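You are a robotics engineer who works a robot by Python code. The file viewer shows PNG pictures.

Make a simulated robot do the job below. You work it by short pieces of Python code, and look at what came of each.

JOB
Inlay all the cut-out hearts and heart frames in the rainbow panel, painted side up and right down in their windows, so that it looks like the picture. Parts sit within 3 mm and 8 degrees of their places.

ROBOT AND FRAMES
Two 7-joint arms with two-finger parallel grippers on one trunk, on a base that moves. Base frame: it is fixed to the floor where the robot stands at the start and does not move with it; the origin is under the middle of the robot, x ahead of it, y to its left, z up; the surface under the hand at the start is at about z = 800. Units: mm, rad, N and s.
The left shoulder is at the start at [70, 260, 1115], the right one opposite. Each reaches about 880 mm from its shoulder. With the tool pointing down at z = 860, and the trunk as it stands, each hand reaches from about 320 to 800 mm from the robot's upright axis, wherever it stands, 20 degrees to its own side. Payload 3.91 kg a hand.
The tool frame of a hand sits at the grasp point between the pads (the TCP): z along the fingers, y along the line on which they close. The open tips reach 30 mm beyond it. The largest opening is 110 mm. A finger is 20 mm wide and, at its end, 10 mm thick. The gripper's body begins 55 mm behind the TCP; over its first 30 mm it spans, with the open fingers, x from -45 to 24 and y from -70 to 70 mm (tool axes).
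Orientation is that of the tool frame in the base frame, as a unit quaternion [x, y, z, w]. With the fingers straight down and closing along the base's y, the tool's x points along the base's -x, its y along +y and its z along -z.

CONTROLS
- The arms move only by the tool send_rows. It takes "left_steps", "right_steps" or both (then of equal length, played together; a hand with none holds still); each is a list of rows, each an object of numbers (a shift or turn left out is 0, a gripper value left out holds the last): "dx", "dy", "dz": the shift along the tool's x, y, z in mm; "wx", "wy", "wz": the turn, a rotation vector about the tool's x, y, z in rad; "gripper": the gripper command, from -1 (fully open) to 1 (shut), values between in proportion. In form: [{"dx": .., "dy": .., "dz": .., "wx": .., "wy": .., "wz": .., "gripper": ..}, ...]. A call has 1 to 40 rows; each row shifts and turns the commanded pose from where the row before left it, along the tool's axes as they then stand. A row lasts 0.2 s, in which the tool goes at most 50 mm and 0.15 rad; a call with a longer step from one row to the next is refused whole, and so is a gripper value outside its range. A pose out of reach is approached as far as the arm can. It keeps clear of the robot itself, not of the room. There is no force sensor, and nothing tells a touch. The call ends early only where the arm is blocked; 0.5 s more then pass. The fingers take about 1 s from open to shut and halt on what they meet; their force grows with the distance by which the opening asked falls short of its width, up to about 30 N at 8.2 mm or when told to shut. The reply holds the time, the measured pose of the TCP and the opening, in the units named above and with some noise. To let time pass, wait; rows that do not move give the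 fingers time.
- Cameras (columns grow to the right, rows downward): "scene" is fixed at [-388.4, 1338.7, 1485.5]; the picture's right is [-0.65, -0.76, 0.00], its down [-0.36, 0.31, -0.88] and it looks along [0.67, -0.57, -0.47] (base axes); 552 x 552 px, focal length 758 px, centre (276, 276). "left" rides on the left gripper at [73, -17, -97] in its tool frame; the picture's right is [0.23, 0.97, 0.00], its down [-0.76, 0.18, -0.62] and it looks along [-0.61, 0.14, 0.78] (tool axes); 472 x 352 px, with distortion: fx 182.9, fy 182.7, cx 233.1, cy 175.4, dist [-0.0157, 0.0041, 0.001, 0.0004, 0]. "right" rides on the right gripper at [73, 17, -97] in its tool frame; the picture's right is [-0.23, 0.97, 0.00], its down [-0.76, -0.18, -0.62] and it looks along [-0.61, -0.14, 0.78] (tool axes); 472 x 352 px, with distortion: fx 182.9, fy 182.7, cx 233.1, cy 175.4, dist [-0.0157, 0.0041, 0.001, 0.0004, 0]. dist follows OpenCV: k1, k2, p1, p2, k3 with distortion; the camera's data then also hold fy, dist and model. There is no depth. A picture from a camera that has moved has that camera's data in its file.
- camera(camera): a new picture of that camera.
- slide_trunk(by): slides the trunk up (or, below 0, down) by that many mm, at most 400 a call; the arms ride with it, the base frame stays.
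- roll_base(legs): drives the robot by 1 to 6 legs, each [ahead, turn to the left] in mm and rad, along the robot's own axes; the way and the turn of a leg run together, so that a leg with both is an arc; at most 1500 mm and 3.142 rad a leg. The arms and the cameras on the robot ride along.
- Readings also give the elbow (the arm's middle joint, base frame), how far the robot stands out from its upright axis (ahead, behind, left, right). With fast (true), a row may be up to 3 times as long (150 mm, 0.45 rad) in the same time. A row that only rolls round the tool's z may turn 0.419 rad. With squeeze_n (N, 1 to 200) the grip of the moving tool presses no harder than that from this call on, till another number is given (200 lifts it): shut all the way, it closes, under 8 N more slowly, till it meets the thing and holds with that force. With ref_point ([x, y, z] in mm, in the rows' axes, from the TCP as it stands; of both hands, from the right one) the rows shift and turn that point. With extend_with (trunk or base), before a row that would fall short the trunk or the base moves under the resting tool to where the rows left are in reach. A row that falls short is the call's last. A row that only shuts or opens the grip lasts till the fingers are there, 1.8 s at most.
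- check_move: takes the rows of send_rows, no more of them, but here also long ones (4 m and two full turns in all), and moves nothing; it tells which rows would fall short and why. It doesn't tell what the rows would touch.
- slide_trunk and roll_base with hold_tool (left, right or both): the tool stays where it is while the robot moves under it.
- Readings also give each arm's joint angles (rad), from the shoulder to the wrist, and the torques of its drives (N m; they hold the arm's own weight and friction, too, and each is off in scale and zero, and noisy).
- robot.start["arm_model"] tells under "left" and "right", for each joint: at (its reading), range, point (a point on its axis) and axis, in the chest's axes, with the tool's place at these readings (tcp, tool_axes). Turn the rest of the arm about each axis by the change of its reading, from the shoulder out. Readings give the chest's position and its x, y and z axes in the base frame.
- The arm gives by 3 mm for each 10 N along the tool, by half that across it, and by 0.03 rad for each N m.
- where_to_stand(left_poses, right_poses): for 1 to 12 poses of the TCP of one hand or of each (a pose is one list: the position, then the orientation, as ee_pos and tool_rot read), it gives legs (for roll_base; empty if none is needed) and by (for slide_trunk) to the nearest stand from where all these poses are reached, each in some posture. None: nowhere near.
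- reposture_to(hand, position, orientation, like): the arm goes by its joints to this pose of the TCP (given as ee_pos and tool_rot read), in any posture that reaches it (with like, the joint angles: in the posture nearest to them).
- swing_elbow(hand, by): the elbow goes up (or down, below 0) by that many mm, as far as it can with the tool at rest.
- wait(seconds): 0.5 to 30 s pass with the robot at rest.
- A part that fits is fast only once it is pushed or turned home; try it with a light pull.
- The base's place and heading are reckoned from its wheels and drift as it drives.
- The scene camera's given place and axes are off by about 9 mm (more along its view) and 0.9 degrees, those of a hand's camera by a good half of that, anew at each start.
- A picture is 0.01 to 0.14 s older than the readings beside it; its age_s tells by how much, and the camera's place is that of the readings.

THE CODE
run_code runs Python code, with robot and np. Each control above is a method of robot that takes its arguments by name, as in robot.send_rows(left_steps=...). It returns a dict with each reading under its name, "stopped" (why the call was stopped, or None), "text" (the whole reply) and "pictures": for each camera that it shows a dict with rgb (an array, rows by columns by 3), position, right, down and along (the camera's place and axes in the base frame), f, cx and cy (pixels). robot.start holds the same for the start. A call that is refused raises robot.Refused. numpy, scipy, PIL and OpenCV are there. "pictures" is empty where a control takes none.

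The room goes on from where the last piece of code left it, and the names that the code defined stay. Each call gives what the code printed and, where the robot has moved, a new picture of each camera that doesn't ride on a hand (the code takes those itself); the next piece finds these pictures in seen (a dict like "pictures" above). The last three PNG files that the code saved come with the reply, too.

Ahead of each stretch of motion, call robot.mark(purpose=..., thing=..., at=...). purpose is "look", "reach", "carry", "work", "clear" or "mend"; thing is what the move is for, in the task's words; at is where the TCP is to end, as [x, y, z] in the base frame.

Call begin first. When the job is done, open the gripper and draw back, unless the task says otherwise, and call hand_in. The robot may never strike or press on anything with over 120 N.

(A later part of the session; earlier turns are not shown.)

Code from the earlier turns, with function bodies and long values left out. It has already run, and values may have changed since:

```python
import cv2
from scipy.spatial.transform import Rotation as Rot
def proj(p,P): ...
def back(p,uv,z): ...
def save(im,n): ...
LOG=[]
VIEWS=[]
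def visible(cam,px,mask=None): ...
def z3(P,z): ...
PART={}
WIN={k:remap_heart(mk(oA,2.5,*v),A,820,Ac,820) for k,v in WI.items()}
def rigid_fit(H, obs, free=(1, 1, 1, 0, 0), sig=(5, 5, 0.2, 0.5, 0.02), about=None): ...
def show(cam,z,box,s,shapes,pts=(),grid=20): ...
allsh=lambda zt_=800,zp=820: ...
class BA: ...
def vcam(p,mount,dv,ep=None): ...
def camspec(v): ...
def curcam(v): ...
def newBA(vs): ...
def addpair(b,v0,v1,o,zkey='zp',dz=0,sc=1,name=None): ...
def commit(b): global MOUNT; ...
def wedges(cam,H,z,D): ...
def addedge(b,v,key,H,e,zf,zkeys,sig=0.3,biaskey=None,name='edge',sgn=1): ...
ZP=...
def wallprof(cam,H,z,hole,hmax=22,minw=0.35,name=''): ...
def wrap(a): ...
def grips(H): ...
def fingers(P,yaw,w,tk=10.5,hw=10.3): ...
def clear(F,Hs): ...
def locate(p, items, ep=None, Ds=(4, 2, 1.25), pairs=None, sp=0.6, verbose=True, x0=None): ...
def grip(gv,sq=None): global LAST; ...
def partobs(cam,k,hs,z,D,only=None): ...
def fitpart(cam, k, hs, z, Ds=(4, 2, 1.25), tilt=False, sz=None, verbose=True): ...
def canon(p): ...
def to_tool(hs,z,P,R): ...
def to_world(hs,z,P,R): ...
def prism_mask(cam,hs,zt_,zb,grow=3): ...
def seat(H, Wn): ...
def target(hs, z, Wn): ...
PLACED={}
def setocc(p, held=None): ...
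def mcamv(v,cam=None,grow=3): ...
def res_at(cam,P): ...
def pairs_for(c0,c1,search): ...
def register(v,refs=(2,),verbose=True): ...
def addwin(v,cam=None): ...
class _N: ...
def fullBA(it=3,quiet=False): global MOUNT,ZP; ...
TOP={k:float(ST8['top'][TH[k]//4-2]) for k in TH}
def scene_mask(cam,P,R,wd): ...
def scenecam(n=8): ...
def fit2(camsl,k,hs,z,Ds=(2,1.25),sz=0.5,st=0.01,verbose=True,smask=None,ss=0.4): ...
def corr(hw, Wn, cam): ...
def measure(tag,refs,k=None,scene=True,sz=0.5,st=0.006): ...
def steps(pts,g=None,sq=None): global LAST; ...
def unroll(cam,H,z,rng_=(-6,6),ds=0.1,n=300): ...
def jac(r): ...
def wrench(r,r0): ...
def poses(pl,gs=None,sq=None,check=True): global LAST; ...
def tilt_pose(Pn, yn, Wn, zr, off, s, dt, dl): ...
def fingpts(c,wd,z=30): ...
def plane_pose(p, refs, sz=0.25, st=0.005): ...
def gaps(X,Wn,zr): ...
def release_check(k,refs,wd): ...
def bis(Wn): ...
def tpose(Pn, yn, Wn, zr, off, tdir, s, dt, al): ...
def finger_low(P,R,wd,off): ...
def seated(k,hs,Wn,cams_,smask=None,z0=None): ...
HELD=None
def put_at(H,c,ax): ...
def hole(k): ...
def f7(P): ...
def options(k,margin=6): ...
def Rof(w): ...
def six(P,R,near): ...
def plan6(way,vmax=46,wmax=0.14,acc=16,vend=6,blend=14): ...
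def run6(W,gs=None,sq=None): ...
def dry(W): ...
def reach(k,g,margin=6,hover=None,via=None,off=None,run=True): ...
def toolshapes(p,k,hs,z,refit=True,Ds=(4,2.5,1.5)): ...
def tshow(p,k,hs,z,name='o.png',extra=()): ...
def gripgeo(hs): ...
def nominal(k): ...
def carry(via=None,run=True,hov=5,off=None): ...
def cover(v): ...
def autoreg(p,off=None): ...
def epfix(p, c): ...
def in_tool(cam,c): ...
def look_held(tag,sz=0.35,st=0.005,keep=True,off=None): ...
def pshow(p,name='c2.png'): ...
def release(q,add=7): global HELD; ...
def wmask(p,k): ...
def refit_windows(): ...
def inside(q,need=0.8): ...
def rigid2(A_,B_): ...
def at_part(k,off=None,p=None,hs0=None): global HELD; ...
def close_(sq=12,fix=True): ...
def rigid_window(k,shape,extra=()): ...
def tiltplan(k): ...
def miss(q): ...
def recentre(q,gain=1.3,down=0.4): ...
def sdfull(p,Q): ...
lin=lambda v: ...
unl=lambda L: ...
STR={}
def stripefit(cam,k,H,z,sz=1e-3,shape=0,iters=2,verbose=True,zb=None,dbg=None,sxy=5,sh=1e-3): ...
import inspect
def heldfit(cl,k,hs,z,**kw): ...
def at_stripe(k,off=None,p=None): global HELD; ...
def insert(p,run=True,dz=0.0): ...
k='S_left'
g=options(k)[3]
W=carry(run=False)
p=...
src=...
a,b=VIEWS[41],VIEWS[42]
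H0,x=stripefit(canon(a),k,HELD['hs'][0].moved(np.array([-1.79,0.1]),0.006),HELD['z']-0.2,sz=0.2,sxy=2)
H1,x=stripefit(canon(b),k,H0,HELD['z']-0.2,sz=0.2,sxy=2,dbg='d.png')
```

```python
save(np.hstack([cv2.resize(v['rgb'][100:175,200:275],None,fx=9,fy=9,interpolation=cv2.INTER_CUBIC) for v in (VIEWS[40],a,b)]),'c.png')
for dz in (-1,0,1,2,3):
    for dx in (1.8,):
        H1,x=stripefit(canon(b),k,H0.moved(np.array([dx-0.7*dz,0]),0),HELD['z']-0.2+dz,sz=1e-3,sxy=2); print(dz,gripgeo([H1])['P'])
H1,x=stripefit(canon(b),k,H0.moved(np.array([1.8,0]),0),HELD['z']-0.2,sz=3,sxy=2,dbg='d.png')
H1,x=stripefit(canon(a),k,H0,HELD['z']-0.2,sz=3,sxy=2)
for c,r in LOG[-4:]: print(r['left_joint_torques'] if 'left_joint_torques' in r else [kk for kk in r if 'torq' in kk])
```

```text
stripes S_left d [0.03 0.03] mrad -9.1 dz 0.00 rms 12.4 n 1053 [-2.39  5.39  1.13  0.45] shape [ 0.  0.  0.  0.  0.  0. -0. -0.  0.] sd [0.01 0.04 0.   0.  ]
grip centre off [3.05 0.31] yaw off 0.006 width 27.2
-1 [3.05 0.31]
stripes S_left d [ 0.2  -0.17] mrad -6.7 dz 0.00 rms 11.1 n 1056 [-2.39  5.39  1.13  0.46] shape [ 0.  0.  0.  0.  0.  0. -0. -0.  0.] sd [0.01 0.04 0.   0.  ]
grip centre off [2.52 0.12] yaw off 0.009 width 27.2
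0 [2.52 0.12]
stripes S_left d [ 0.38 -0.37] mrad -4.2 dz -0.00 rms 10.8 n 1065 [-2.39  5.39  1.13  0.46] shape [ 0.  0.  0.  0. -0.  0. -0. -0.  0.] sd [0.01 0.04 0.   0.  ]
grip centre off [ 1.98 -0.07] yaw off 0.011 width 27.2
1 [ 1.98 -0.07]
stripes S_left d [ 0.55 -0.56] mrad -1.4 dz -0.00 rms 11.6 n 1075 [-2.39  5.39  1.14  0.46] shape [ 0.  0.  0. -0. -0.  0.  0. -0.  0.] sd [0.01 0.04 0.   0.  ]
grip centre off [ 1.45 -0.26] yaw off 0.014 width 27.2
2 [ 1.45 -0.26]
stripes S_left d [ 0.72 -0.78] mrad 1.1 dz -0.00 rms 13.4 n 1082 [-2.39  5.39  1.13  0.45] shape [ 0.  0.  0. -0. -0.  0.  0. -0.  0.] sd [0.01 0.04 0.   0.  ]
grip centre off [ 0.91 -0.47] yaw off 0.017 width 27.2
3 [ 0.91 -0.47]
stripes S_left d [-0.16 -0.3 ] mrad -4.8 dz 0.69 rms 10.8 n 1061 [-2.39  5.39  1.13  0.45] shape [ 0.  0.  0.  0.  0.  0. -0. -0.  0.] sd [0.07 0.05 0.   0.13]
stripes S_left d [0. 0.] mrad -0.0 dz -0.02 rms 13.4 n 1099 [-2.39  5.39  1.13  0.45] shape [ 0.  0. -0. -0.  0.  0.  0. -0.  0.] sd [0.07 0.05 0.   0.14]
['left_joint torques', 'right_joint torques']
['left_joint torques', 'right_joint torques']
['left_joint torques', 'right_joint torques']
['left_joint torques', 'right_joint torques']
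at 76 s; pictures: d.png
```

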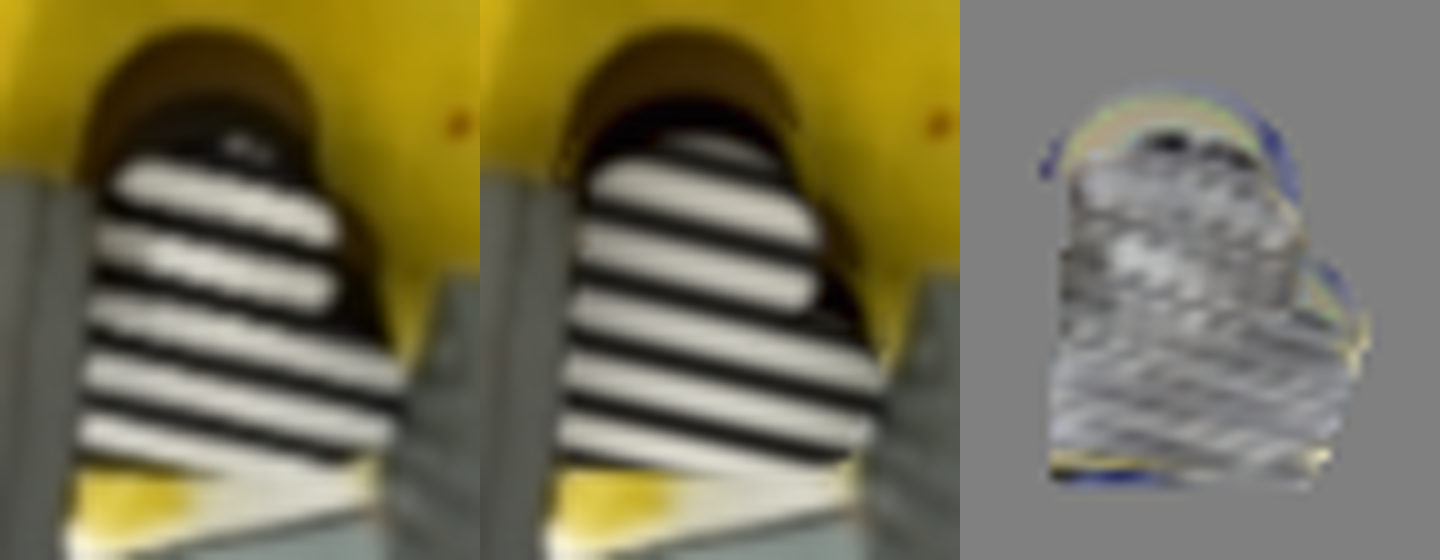

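```python
save(np.hstack([cv2.resize(v['rgb'][100:175,212:268],None,fx=9,fy=9,interpolation=cv2.INTER_CUBIC) for v in (VIEWS[40],a,b)]),'c.png')
def tiltcam(cam,c,z,t):
    # the camera as seen from a part that is tilted by slopes t about its centre
    Rm=Rot.from_rotvec([t[1],-t[0],0]).as_matrix(); o=np.r_[c,z]; q=dict(cam); q['position']=o+Rm.T@(cam['position']-o)
    for kk in ('right','down','along'): q[kk]=Rm.T@cam[kk]
    return q
print([kk for kk in canon(b)])
for v,Hs,nm in ((a,H0,'a'),(b,H0.moved(np.array([1.6,-0.3]),0),'b')):
  for t in (-0.06,-0.03,0,0.03,0.06):
    print(nm,t,end=' '); H1,x=stripefit(tiltcam(canon(v),H0.cen(),HELD['z'],[t,0]),k,Hs,HELD['z']-0.2,sz=3,sxy=2)
for c,r in LOG[-4:]: print(r['left_joint torques'],r['left_opening'])
save(cv2.resize(np.clip(p['scene']['rgbf'][255:305,240:290],0,255).astype(np.uint8),None,fx=16,fy=16,interpolation=cv2.INTER_CUBIC),'s.png')
```

```text
['f', 'fy', 'cx', 'cy', 'dist', 'rgb', 'rgbf', 'open', 'position', 'right', 'down', 'along', 'P', 'R']
a -0.06 stripes S_left d [-1.72 -0.76] mrad 1.1 dz 2.91 rms 13.9 n 1138 [-2.39  5.39  1.14  0.44] shape [ 0.  0.  0.  0.  0.  0. -0. -0. -0.] sd [0.08 0.05 0.   0.14]
a -0.03 stripes S_left d [-0.78 -0.32] mrad 0.6 dz 1.43 rms 13.1 n 1120 [-2.39  5.39  1.14  0.45] shape [ 0.  0.  0. -0. -0.  0. -0. -0. -0.] sd [0.07 0.04 0.   0.13]
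a 0 stripes S_left d [0. 0.] mrad -0.0 dz -0.02 rms 13.4 n 1099 [-2.39  5.39  1.13  0.45] shape [ 0.  0. -0. -0.  0.  0.  0. -0.  0.] sd [0.07 0.05 0.   0.14]
a 0.03 stripes S_left d [0.77 0.35] mrad -0.4 dz -1.65 rms 14.4 n 1078 [-2.39  5.39  1.13  0.45] shape [-0. -0. -0. -0.  0. -0.  0.  0.  0.] sd [0.07 0.05 0.   0.15]
a 0.06 stripes S_left d [1.5 0.7] mrad -0.9 dz -3.44 rms 15.7 n 1059 [-2.39  5.39  1.13  0.46] shape [-0. -0. -0. -0. -0. -0.  0.  0.  0.] sd [0.07 0.06 0.   0.16]
b -0.06 stripes S_left d [-2.26 -0.97] mrad -5.7 dz 4.45 rms 11.4 n 1106 [-2.39  5.39  1.14  0.45] shape [ 0.  0.  0. -0. -0.  0. -0. -0.  0.] sd [0.08 0.05 0.   0.13]
b -0.03 stripes S_left d [-0.97 -0.44] mrad -5.7 dz 2.47 rms 11.1 n 1088 [-2.39  5.39  1.14  0.45] shape [ 0.  0.  0. -0. -0.  0. -0. -0.  0.] sd [0.08 0.05 0.   0.13]
b 0 stripes S_left d [ 0.04 -0.  ] mrad -4.9 dz 0.69 rms 10.8 n 1062 [-2.39  5.39  1.13  0.46] shape [ 0.  0.  0.  0.  0.  0. -0. -0.  0.] sd [0.07 0.05 0.   0.13]
b 0.03 stripes S_left d [0.96 0.39] mrad -5.1 dz -1.18 rms 11.0 n 1045 [-2.39  5.39  1.13  0.46] shape [ 0.  0.  0.  0.  0.  0. -0. -0.  0.] sd [0.07 0.05 0.   0.14]
b 0.06 stripes S_left d [1.69 0.78] mrad -4.7 dz -2.94 rms 11.4 n 1024 [-2.39  5.39  1.13  0.46] shape [ 0.  0.  0.  0.  0.  0. -0. -0.  0.] sd [0.07 0.05 0.   0.14]
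[-2.04, 14.37, 2.16, 0.14, -0.03, -0.01, 0.02] 34.7
[-9.03, 13.05, 1.09, -1.05, -0.1, -0.05, 0.04] 38.3
[-8.78, 13.22, 0.72, -0.95, 0.01, 0.04, -0.01] 26.5
[6.37, 20.52, 4.18, -2.96, -0.05, -0.15, -0.02] 26.5
at 76 s; pictures: c.png, s.png
```

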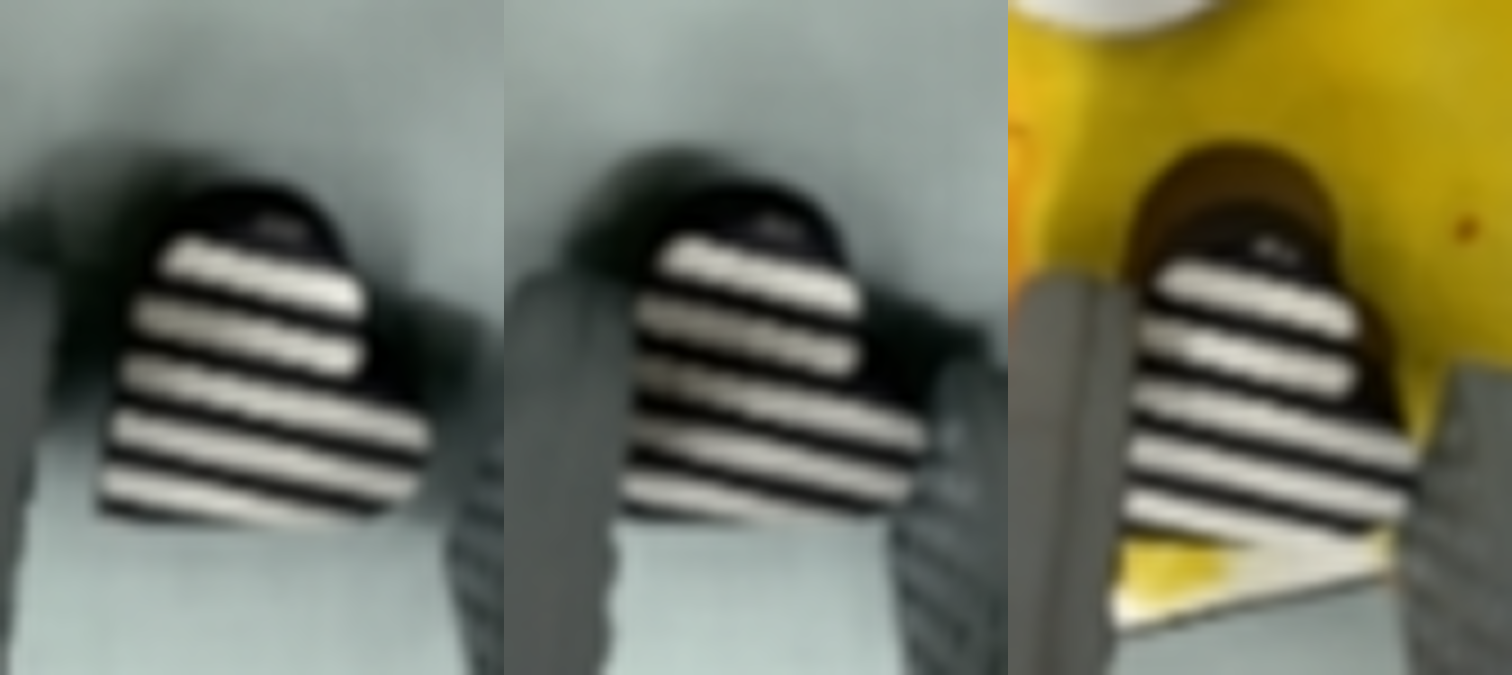

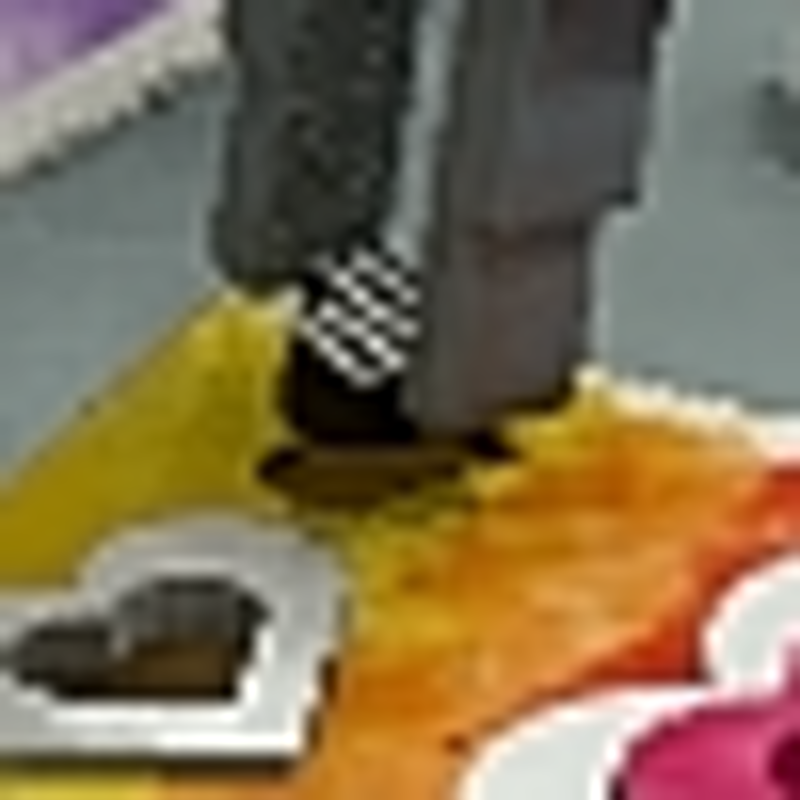

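```python
def stripephase(cam,k,H,z,mask=None,inset=1.5):
    c0=H.cen(); sp=STR[k]; ax=H.axis(); n=np.array([np.cos(ax+sp[0]),np.sin(ax+sp[0])]); px=proj(cam,z3(H.dense(40),z)); u0,v0=np.floor(px.min(0)).astype(int); u1,v1=np.ceil(px.max(0)).astype(int)
    uu,vv=np.meshgrid(np.arange(u0,u1+1),np.arange(v0,v1+1)); uv=np.c_[uu.ravel(),vv.ravel()].astype(float); Q=back(cam,uv,z)[:,:2]; g=sdfull(H.p,Q)<-inset
    if mask is not None: g&=visible(cam,uv,mask)
    I=lin(cam['rgbf'][uv[g,1].astype(int),uv[g,0].astype(int)]).mean(1); ph=2*np.pi*((Q[g]-c0)@n)/sp[1]+sp[2]
    A=np.c_[np.ones(g.sum()),np.cos(ph),np.sin(ph)]; co=np.linalg.lstsq(A,I,rcond=None)[0]
    return g.sum(),np.hypot(co[1],co[2])/co[0],np.arctan2(co[2],co[1])*sp[1]/2/np.pi,(I-A@co).std()/co[0]
sc=p['scene']; c=p['c']; sm=scene_mask(sc,c['P'],c['R'],p['open']); sct=in_tool(sc,c)
print('S_long seated',stripephase(sc,'S_long',PLACED['S_long']['hs'][0],PLACED['S_long']['z']))
pl=VIEWS[37]; smm=scene_mask(pl['scene'],pl['c']['P'],pl['c']['R'],pl['open'])
z00=HELD['z']-0.2
for dz in (-1,0,0.7,1.5,2.5):
    H1,x=stripefit(canon(b),k,H0.moved(np.array([2.0-0.55*dz,-0.2-0.2*dz]),0),z00+dz,sz=1e-3,sxy=2,verbose=False); print(dz,x[:3],stripephase(sct,k,H1,z00+dz,sm),stripephase(sct,k,H1,z00+dz,None,2.5))
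```

```text
S_long seated (np.int64(98), np.float64(1.2830184543942504), np.float64(0.15789152345109123), np.float64(0.28374598620744557))
-1 [-0.02  0.03 -0.01] (np.int64(6), np.float64(1.3877723421549681), np.float64(0.1316397218630489), np.float64(0.26217755462104897)) (np.int64(47), np.float64(1.2435833277073975), np.float64(0.07647061379443344), np.float64(0.9233930143728305))
0 [ 0.    0.03 -0.01] (np.int64(5), np.float64(1.365448006375945), np.float64(-0.5452794514750545), np.float64(0.21029775814612264)) (np.int64(48), np.float64(1.1902246166762631), np.float64(-0.5660892754010309), np.float64(1.002985522647515))
0.7 [ 0.02  0.03 -0.  ] (np.int64(4), np.float64(1.3056923010372454), np.float64(-1.0735540824474696), np.float64(0.22843669251219179)) (np.int64(46), np.float64(1.1628284740562351), np.float64(-1.0591931438415911), np.float64(0.9665729166968159))
1.5 [ 0.04  0.03 -0.  ] (np.int64(4), np.float64(1.304115740145843), np.float64(-1.6484570158770038), np.float64(0.23084163760086832)) (np.int64(51), np.float64(1.172015236182616), np.float64(-1.7040045665020356), np.float64(0.8996768426772588))
2.5 [ 0.06  0.04 -0.  ] (np.int64(3), np.float64(0.8994635021316753), np.float64(2.3169204700102695), np.float64(8.009834524569609e-17)) (np.int64(45), np.float64(1.0638547419577922), np.float64(-2.4095960941860177), np.float64(1.053856023543962))
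at 76 s; pictures: none, as the robot has not moved
```

```python
H1,x=stripefit(canon(b),k,H0.moved(np.array([2.1,-0.15]),0),z00-0.1,sz=1e-3,sxy=2); HELD.update(hs=[H1],z=z00-0.1); gripgeo([H1])
insert(p); q=look_held('in',sz=1,st=0.02,keep=False,off=p['off']); print(inside(q)); pshow(q)
```

```text
stripes S_left d [-0.04 -0.01] mrad -7.1 dz 0.00 rms 11.2 n 1056 [-2.39  5.39  1.13  0.46] shape [ 0.  0.  0.  0.  0.  0. -0. -0.  0.] sd [0.01 0.04 0.   0.  ]
grip centre off [2.57 0.13] yaw off 0.008 width 27.2
fingers over rim [6.35 4.05 2.35 2.35 2.35 2.52 2.66 2.06]
t=77.8 stopped None P [580.8 528.9 852. ] err [ 0.42 -0.92 -0.37] rot err mrad [ 2.83 -0.03 -1.15] open 26.5 q [-0.19  2.   -0.75  1.4  -0.66  0.56  0.84] elbow [363.5, 530.8, 1246.3]
reg 43 {'prior': (6, 0.3), 'pair28': (20, 0.91), 'pair7': (14, 0.62), 'pair2': (28, 1.0)} dv [ 0.57 -0.65 -0.15  0.19 -0.28  0.22] sd [0.07 0.11 0.21 1.11 1.03 0.57] true-cmd [ 0.4  -2.13 -1.17] [ 2.95 -0.19 -0.28]
stripes S_left d [-0.32 -0.04] mrad 1.3 dz 0.62 rms 13.5 n 1055 [-2.39  5.39  1.14  0.46] shape [ 0.   0.   0.   0.   0.   0.  -0.  -0.  -0.4] sd [0.07 0.05 0.   0.14]
gap   [ 0.05  0.99  1.    1.01  0.9   0.74  0.7   1.64  0.95  0.64  0.16 -0.16 -0.13 -0.04]
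depth [2.81 2.8  2.8  2.79 2.79 2.77 2.75 2.75 2.74 2.72 2.72 2.74 2.76 2.79]
offset at the part [ 0.41 -2.02 -1.2 ] yaw -0.0003
True
at 78 s; pictures: scene, d.png, c2.png
```

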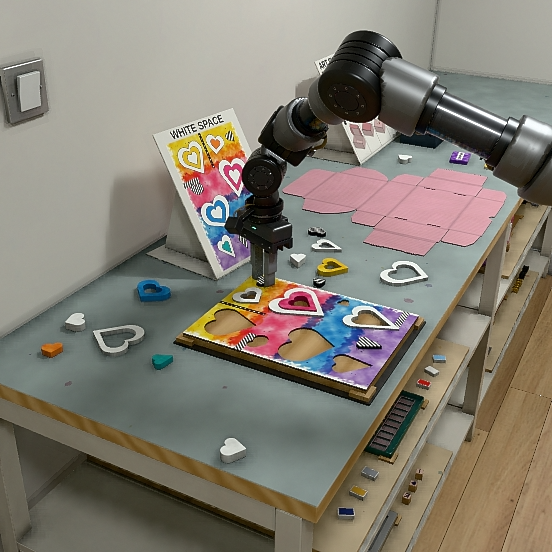

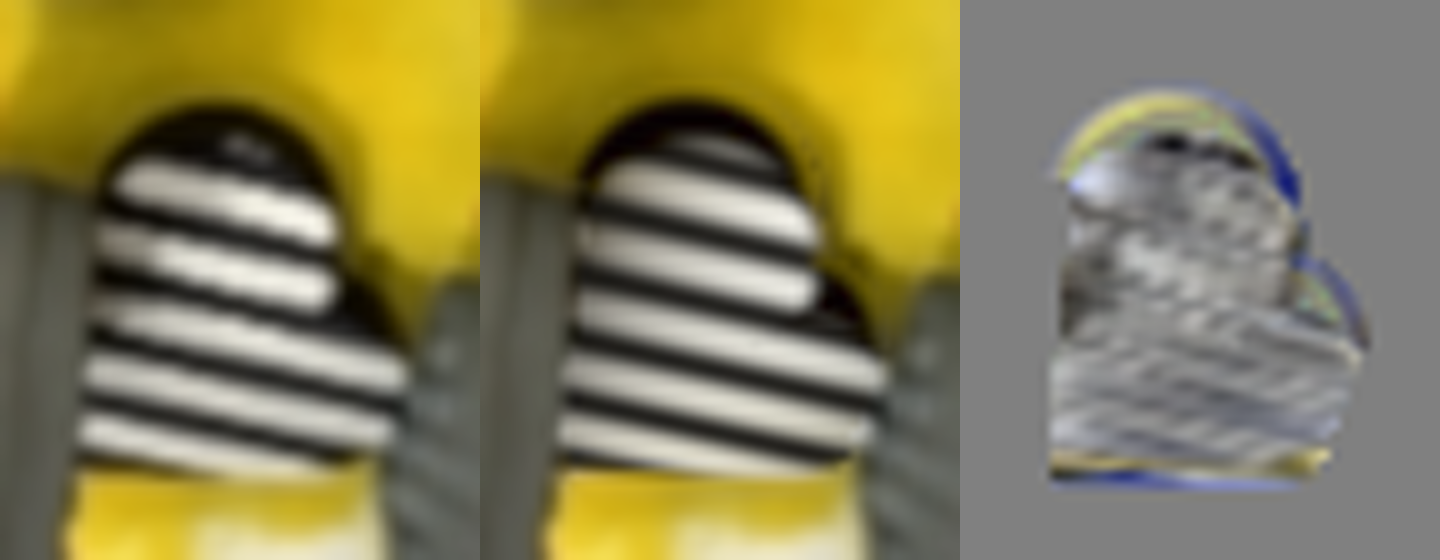

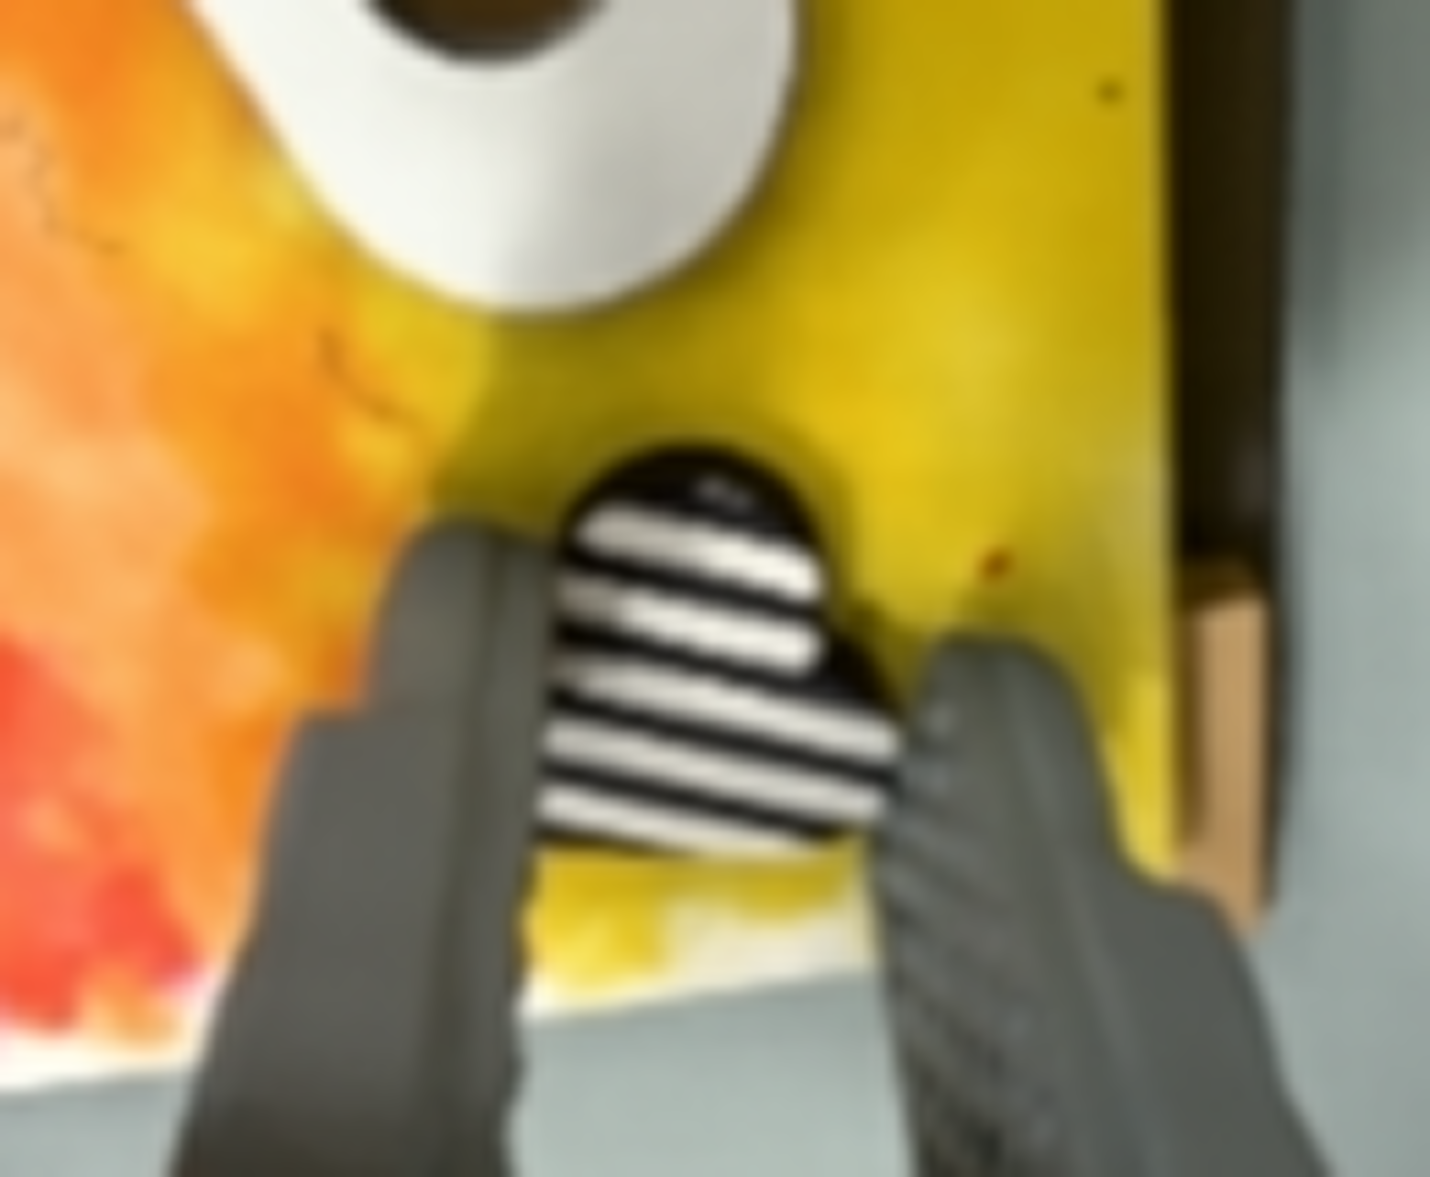

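```python
ok=release(q); print(ok); refit_windows()
s0=VIEWS[37]['scene']['rgbf']; s1=VIEWS[-1]['scene']['rgbf']
for nm,(u0,u1,v0,v1) in dict(left=(170,260,300,375),mid=(260,330,335,385),H1=(210,260,430,470),teal=(140,185,345,380)).items():
    A=s0[v0:v1,u0:u1].mean(2).astype(np.float32); B=s1[v0:v1,u0:u1].mean(2).astype(np.float32); w=np.eye(2,3,dtype=np.float32)
    cc,w=cv2.findTransformECC(A,B,w,cv2.MOTION_TRANSLATION); print(nm,cc,w[:,2])
save(show(curcam(40),812,(150,400,560,760),4.5,[(WIN['teal'],ZP),(WIN['blue'],ZP)],[]),'o.png')
```

```text
t=79.1 stopped None P [581.9 529.1 852.9] err [ 1.52 -0.72  0.53] rot err mrad [ 1.43  1.4  -1.15] open 33.5 q [-0.2   2.   -0.74  1.4  -0.67  0.56  0.84] elbow [362.7, 526.8, 1244.3]
reg 44 {'prior': (6, 0.49), 'pair28': (18, 0.93), 'pair7': (14, 0.58), 'pair2': (26, 0.96)} dv [ 0.17 -0.75 -0.48  0.5  -0.48  0.5 ] sd [0.07 0.11 0.24 1.13 1.15 0.58] true-cmd [ 1.53 -1.59 -0.49] [ 1.52  0.99 -0.07]
stripes S_left d [-0.13 -0.42] mrad -1.9 dz -0.36 rms 12.5 n 1193 [-2.39  5.39  1.13  0.46] shape [-0.   -0.    0.   -0.    0.   -0.   -0.   -0.    2.82] sd [0.03 0.06 0.   0.11]
S_left top against its seated height: mean -0.36 min -0.36 max -0.36 least gap 0.16
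True
left 0.939384726716329 [0.22 0.06]
mid 0.9172070574939303 [0.6  0.07]
H1 0.9812072547108831 [-0.04  0.1 ]
teal 0.8872216151881144 [-0.01 -0.13]
at 79 s; pictures: scene, d.png, c2.png, o.png
```

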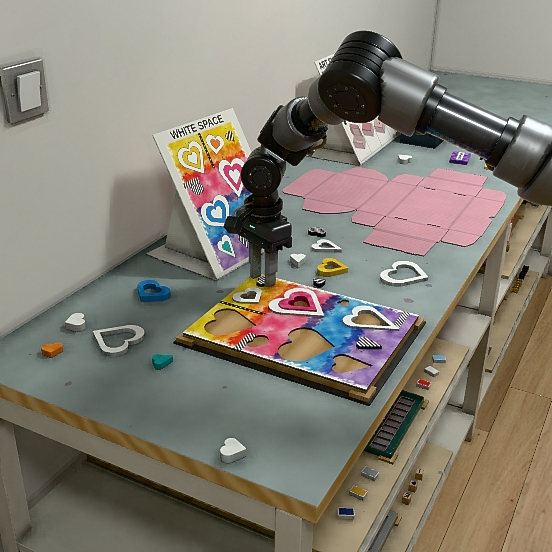

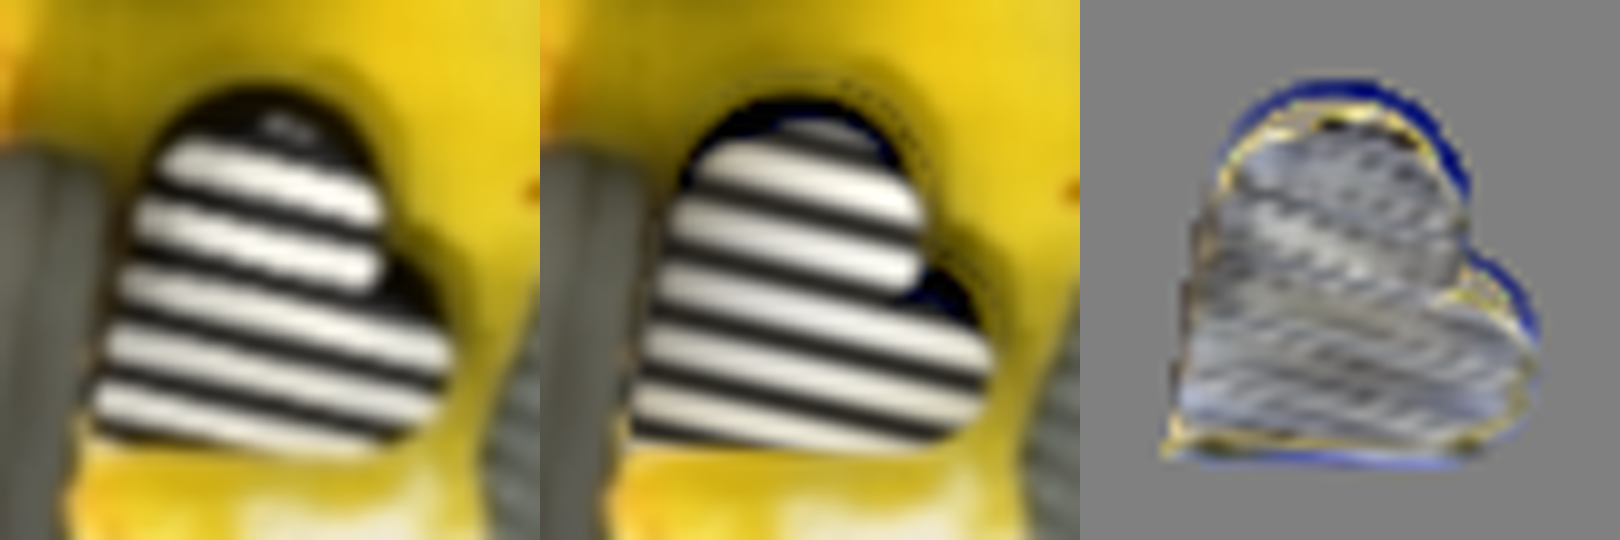

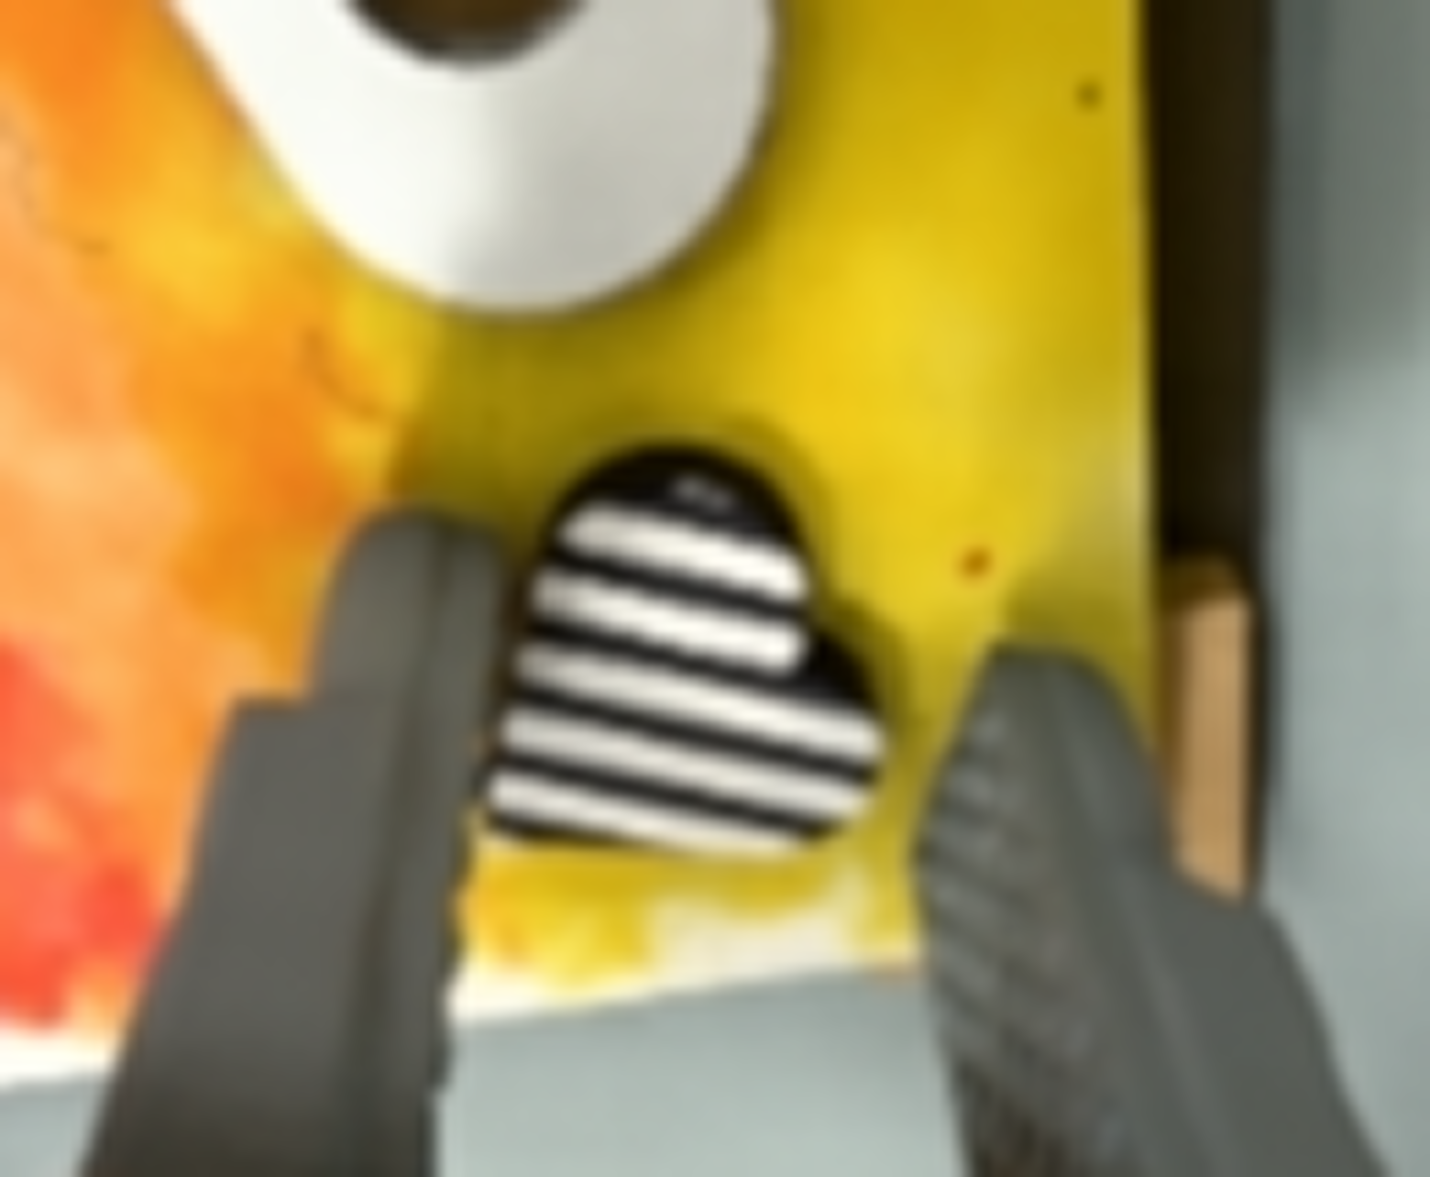

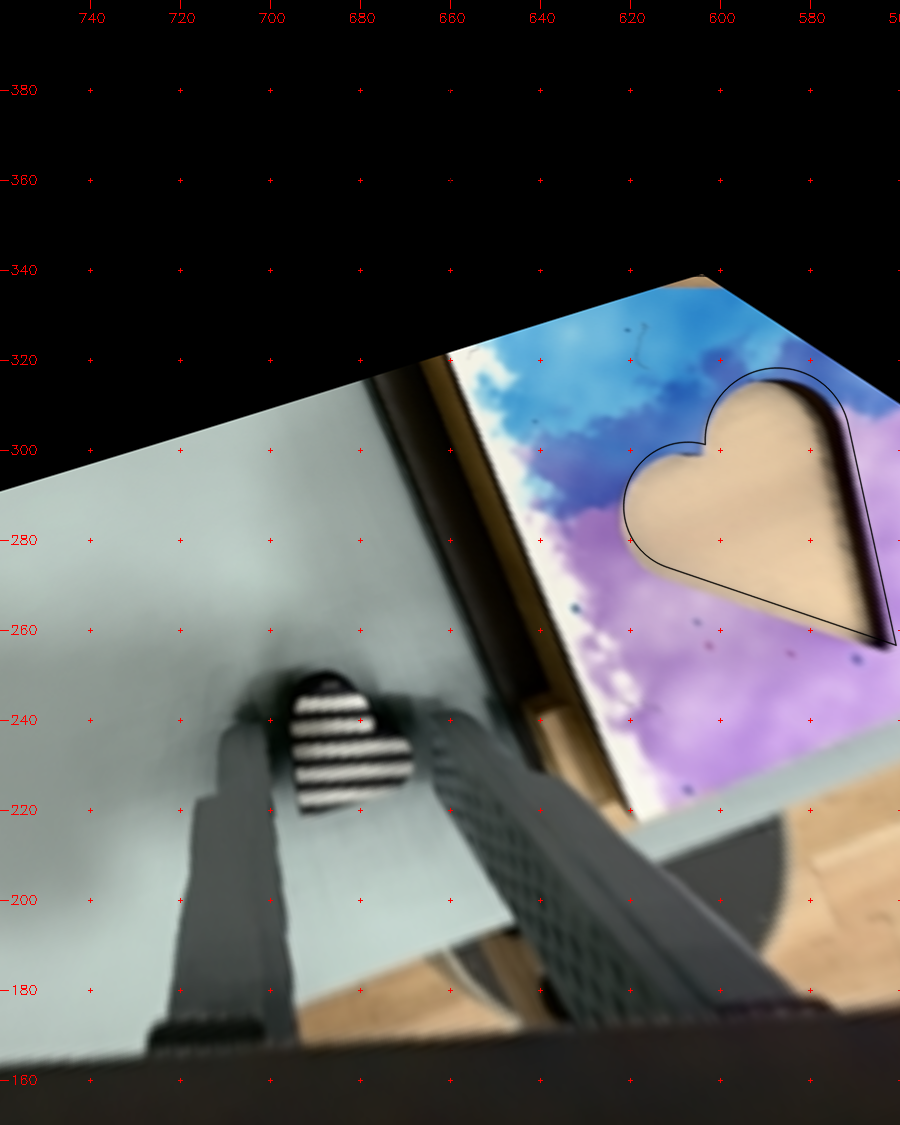

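```python
print([(i,v['tag']) for i,v in enumerate(VIEWS)])
def panelshift(cam,ks=('yellow','blue','teal')):
    out=[]
    for w in ks:
        e=wedges(cam,WIN[w],ZP,1.5); Q=back(cam,e['px'],ZP)[:,:2]; hf=(e['idx']>=WIN[w].n)*WIN[w].n
        if len(Q)>8: out.append((w,len(Q),rigid_fit(WIN[w],(hf,Q,e['k']/0.3),free=(1,1,0,0,0),sig=(5,5,1,1,1))[1][:2]))
    return out
for i in (37,39,42,44): print(i,panelshift(VIEWS[i]['scene']))
print(panelshift(curcam('S')))
save(show(VIEWS[44]['scene'],812,(200,760,220,760),2.2,[(H,ZP) for H in WIN.values()]+[(PART[q][0],TOP[q]) for q in PART],[]),'o.png')
```

```text
[(0, 'high'), (1, 'high'), (2, 'A'), (3, 'Wpink hover'), (4, 'Wpink down'), (5, 'Wpink gripped'), (6, 'Wpink above'), (7, 'Wpink low'), (8, 'Wpink in'), (9, 'Wpink in2'), (10, 'Wpink in3'), (11, 'Wpink tilt'), (12, 'Wpink tilt2'), (13, 'Wpink level'), (14, 'Wpink level2'), (15, 'Wpink level3'), (16, 'Wpink level4'), (17, 'Wpink V'), (18, 'Wpink released'), (19, 'Wpurple down'), (20, 'Wpurple gripped'), (21, 'Wpurple hover'), (22, 'Wpurple in'), (23, 'Wpurple released'), (24, 'pink down'), (25, 'pink gripped'), (26, 'pink hover'), (27, 'pink in'), (28, 'pink released'), (29, 'Worange down'), (30, 'Worange gripped'), (31, 'Worange hover'), (32, 'Worange in'), (33, 'Worange in'), (34, 'Worange released'), (35, 'S_long down'), (36, 'S_long gripped'), (37, 'S_long hover'), (38, 'S_long in'), (39, 'S_long released'), (40, 'S_left down'), (41, 'S_left gripped'), (42, 'S_left hover'), (43, 'S_left in'), (44, 'S_left released')]
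37 [('yellow', 216, array([-0.71,  0.17])), ('blue', 225, array([-0.45, -0.11])), ('teal', 185, array([-0.44, -0.25]))]
39 [('yellow', 216, array([-0.71,  0.16])), ('blue', 224, array([-0.48, -0.08])), ('teal', 183, array([-0.47, -0.27]))]
42 [('yellow', 216, array([-0.71,  0.16])), ('blue', 223, array([-0.48, -0.09])), ('teal', 184, array([-0.39, -0.2 ]))]
44 [('yellow', 216, array([-0.69,  0.11])), ('blue', 223, array([-0.46, -0.12])), ('teal', 185, array([-0.37, -0.19]))]
[('yellow', 217, array([-0.47,  0.3 ])), ('blue', 223, array([ 0.  , -0.03])), ('teal', 187, array([-0.08, -0.23]))]
at 79 s; pictures: o.png
```

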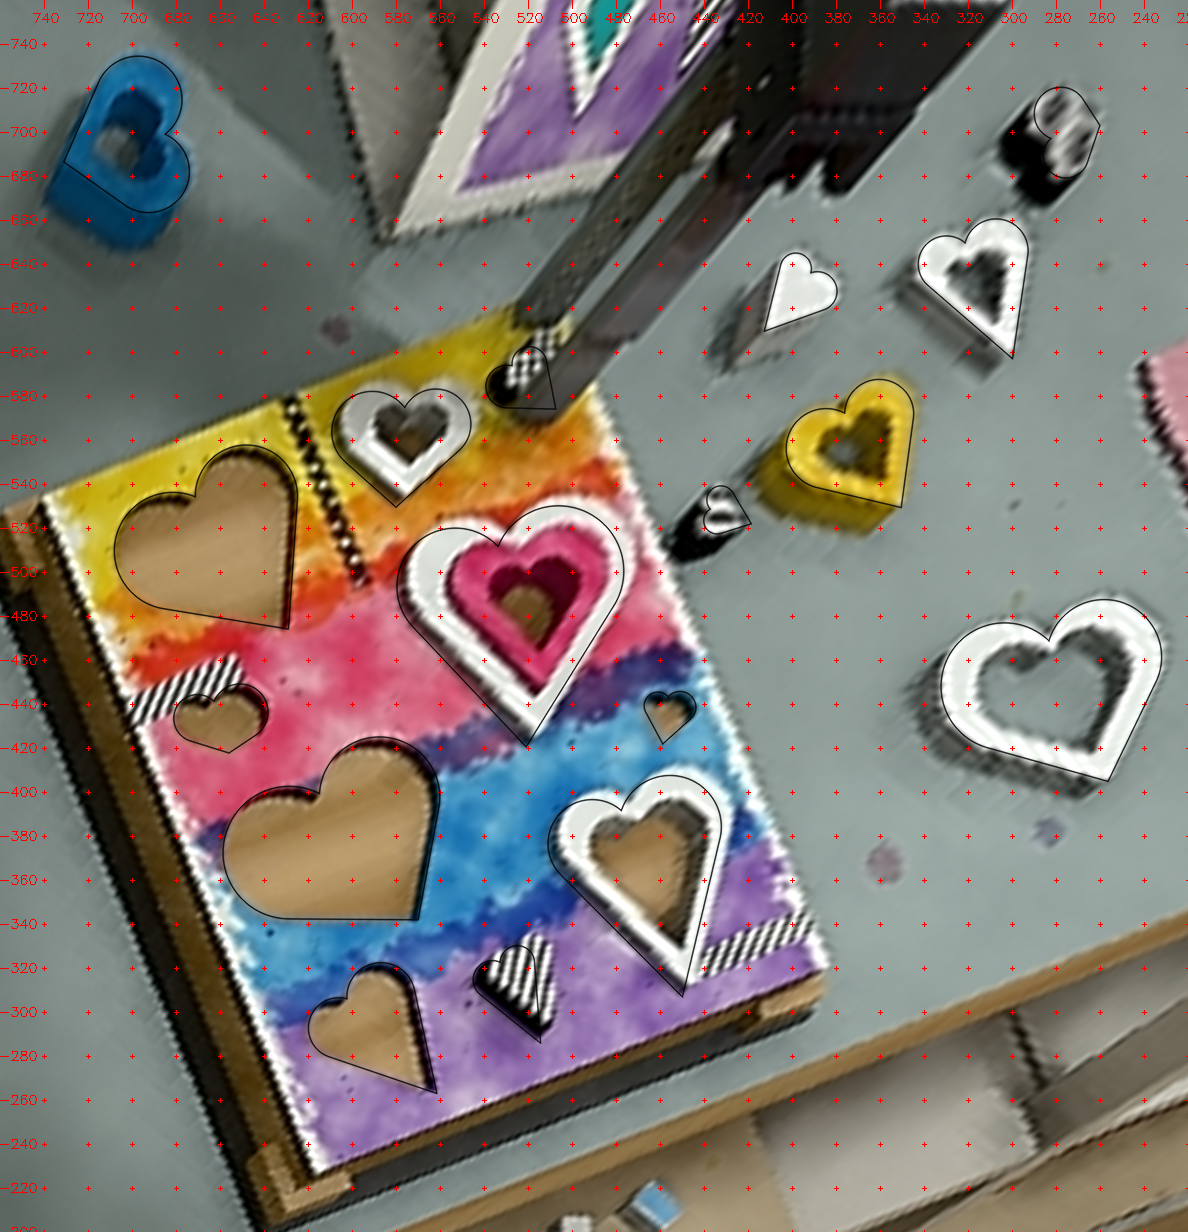

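```python
k='S_tiny'; g=options(k)[3]; W=reach(k,g,run=False); print(W[:,:4])
if 'every row' in dry(W): reach(k,g); p=at_stripe(k)
```

```text
S_tiny 0 cam on lobe side yaw -2.61 -> -3.98 q7 0.3 -> -1.2 w 18.8 foot 9/16 off -1.9 table 12.2 yellow panel 5.6 Wpurple
S_tiny 1 cam on tip side yaw 0.53 -> -0.84 q7 3.5 -> 1.9 w 18.8 foot 9/16 off -1.9 table 12.2 yellow panel 5.3 Wpurple
S_tiny 2 cam on tip side yaw -4.41 -> -5.78 q7 -1.4 -> -3.0 w 21.0 foot 10/14 off -0.2 table 24.6 yellow panel 12.4 Wpurple
S_tiny 3 cam on lobe side yaw -1.27 -> -2.64 q7 1.7 -> 0.1 w 21.0 foot 10/14 off -0.2 table 24.6 yellow panel 12.4 Wpurple
8 every row is in reach
[[580.38 529.82 860.29  -1.6 ]
 [576.39 521.05 876.27  -1.57]
 [562.23 489.97 876.89  -1.47]
 [546.54 455.53 874.11  -1.36]
 [535.08 430.36 865.54  -1.28]
 [533.63 427.17 848.27  -1.27]
 [533.63 427.17 838.61  -1.27]
 [533.63 427.17 835.15  -1.27]]
t=81.2 stopped None P [534.7 425.9 834.4] err [ 1.07 -1.27 -0.75] rot err mrad [-4.4   0.76 -0.97] open 33.5 q [-0.2   1.97 -0.51  1.7  -0.81  0.31  1.38] elbow [366.9, 526.7, 1239.7]
Traceback (most recent call last):
  File "code69", line 13, in at_stripe
    STR.pop(k,None); H,x=stripefit(canon(p),k,ref,z1,sz=1e-3,shape=0.05,iters=3)
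                         ~~~~~~~~~^^^^^^^^^^^^^^^^^^^^^^^^^^^^^^^^^^^^^^^^^^^^^^
  File "code19", line 89, in occl
    m=np.zeros((352,472),np.uint8); tc=mcam(MOUNT)
                                       ~~~~^^^^^^^
  File "code17", line 48, in mcam
    def mcam(x): return toolcam(PM0+x[:3],RM0@Rot.from_rotvec(x[3:6]).as_matrix().T)
                        ~~~~~~~^^^^^^^^^^^^^^^^^^^^^^^^^^^^^^^^^^^^^^^^^^^^^^^^^^^^^
  File "code16", line 6, in toolcam
    q={k:B[k] for k in ['f','fy','cx','cy','dist']}; q.update(position=PM,right=RM[0],down=RM[1],along=RM[2]); return q
         ~^^^
IndexError: only integers, slices (`:`), ellipsis (`...`), numpy.newaxis (`None`) and integer or boolean arrays are valid indices
at 81 s; pictures: scene
```

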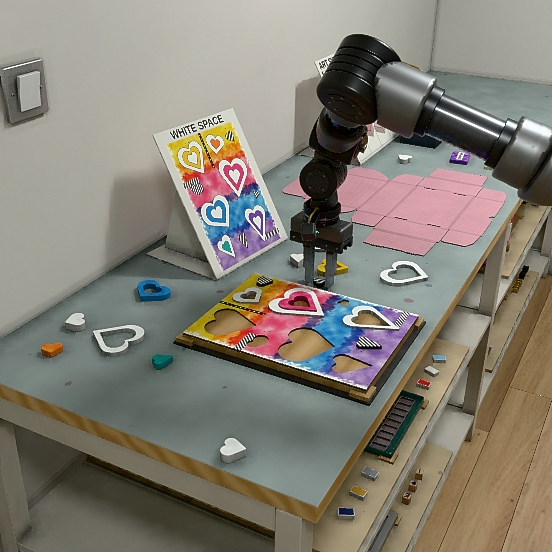

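```python
B={kk:VIEWS[2][kk] for kk in ['f','fy','cx','cy','dist']}; print(B, {kk:canon(VIEWS[44])[kk] for kk in B})
import dis,types
def gl(co):
    s={i.argval for i in dis.get_instructions(co) if i.opname=='LOAD_GLOBAL'}
    for c_ in co.co_consts:
        if isinstance(c_,types.CodeType): s|=gl(c_)
    return s
used={}
for n_,f_ in list(globals().items()):
    if isinstance(f_,types.FunctionType) and f_.__globals__ is globals():
        for q_ in gl(f_.__code__):
            if len(q_)<=3 and q_ in globals() and not isinstance(globals()[q_],types.ModuleType): used.setdefault(q_,[]).append(n_)
print({a_:(type(globals()[a_]).__name__,b_[:4]) for a_,b_ in used.items()})
p=at_stripe(k,p=VIEWS[-1])
```

```text
{'f': 182.9, 'fy': 182.7, 'cx': 233.1, 'cy': 175.4, 'dist': array([-0.02,  0.  ,  0.  ,  0.  ,  0.  ])} {'f': 182.9, 'fy': 182.7, 'cx': 233.1, 'cy': 175.4, 'dist': array([-0.02,  0.  ,  0.  ,  0.  ,  0.  ])}
{'ray': ('function', ['back', 'tri', 'fitpart', 'fit2']), 'Rot': ('type', ['adj', 'fk', 'Rdown', 'quat']), 'pan': ('list', ['res0']), 'tab': ('list', ['res0']), 'adj': ('function', ['res0', 'camspec']), 'f3': ('function', ['res0']), 'AM': ('dict', ['fk']), 'P0s': ('ndarray', ['fkv']), 'A0s': ('ndarray', ['fkv']), 'RNG': ('ndarray', ['ikv', 'bmap']), 'fkv': ('function', ['ikv']), 'ikv': ('function', ['bmap']), 'rng': ('Generator', ['bmap']), 'CMD': ('dict', ['plan_rows', 'report', 'go', 'view']), 'rd': ('function', ['report', 'view']), 'LOG': ('list', ['go', 'grip', 'steps', 'poses']), 'B': ('dict', ['toolcam']), 'PM0': ('ndarray', ['toolcam', 'mcam', 'given_tool', 'cam_from_tool']), 'RM0': ('ndarray', ['toolcam', 'mcam', 'given_tool', 'cam_from_tool']), 'erf': ('ufunc', ['Phi']), 'Phi': ('function', ['edge_fit', 'stripefit']), '_BC': ('dict', ['basis']), 'z3':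 ('function', ['edges', 'pair_obs', 'show', 'wallprof']), 'PH': ('type', ['remap_heart', 'ph', '_off', 'scaled']), 'ph': ('function', ['mk']), 'hsd': ('function', ['_fit', 'rigid_fit', 'addedge', 'locate']), 'th': ('float64', ['panel_poly']), 'WIN': ('dict', ['panel_mask', 'guess', 'allsh', 'addwin']), 'COL': ('dict', ['likeli', 'toptest', 'locate', 'fitpart']), 'FAM': ('dict', ['guess', 'addwin', 'hole', 'options']), 'TH': ('dict', ['pedges', 'allsh', 'fullBA', 'options']), 'EC': ('ndarray', ['vcam']), 'ST8': ('dict', ['curcam', 'newBA', 'commit', 'register']), 'BA': ('type', ['newBA', 'register', 'fullBA']), 'BW': ('float', ['locate', 'fitpart', 'fit2', 'toolshapes']), 'ZP': ('float', ['mcamv', 'pairs_for', 'register', 'addwin']), 'THK': ('dict', ['mcamv', 'measure', 'plane_pose', 'seated']), 'OBS': ('list', ['addwin', 'fullBA', 'refit_windows', 'rigid_window']), '_N': ('type', ['fullBA']), 'SHP': ('dict', ['fullBA']), 'OFF': ('ndarray', ['measure', 'plane_pose', 'release_check']), 'fk': ('function', ['jac']), 'jac': ('function', ['wrench']), 'bis': ('function', ['tpose', 'options', 'tiltplan']), 'ZFL': ('float', ['hole', 'options', 'release']), 'f7': ('function', ['options']), 'UP': ('dict', ['options', 'reach', 'carry']), 'six': ('function', ['plan6', 'carry']), 'Rof': ('function', ['run6', 'dry']), 'dry': ('function', ['reach', 'carry']), 'ZT': ('float', ['reach']), 'TOP': ('dict', ['at_part', 'at_stripe']), 'RZ': ('float', ['at_part', 'at_stripe']), 'GB': ('tuple', ['cover']), 'unl': ('function', ['stripefit']), 'SGB': ('float', ['stripefit']), 'STR': ('dict', ['stripefit', 'at_stripe', 'stripephase']), 'lin': ('function', ['stripefit', 'stripephase']), 'gl': ('function', ['gl'])}
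stripes S_tiny d [-0.4   0.83] mrad 26.5 dz 0.00 rms 13.9 n 794 [-2.28  5.48  1.52  0.47] shape [ 0.01  0.01  0.08  0.08 -0.   -0.09 -0.1   0.07  0.  ] sd [0.05 0.05 0.01 0.  ]
stripes S_tiny d [-0.53 -0.17] mrad -1.7 dz 1.06 rms 13.7 n 801 [-2.28  5.43  1.54  0.47] shape [-0.    0.    0.01  0.01 -0.01 -0.01 -0.01 -0.01  0.  ] sd [0.2  0.08 0.01 0.4 ]
part higher than planned: by readings 0.62, by size 1.43, taken 0.45
stripes S_tiny d [-0.1   0.08] mrad 0.8 dz 0.00 rms 12.8 n 805 [-2.28  5.48  1.44  0.47] shape [ 0.03 -0.02  0.13  0.24 -0.09 -0.17 -0.22 -0.05  0.  ] sd [0.1  0.1  0.01 0.  ]
grip centre off [-0.22  0.93] yaw off 0.037 width 21.2
at 81 s; pictures: d.png, o.png
```

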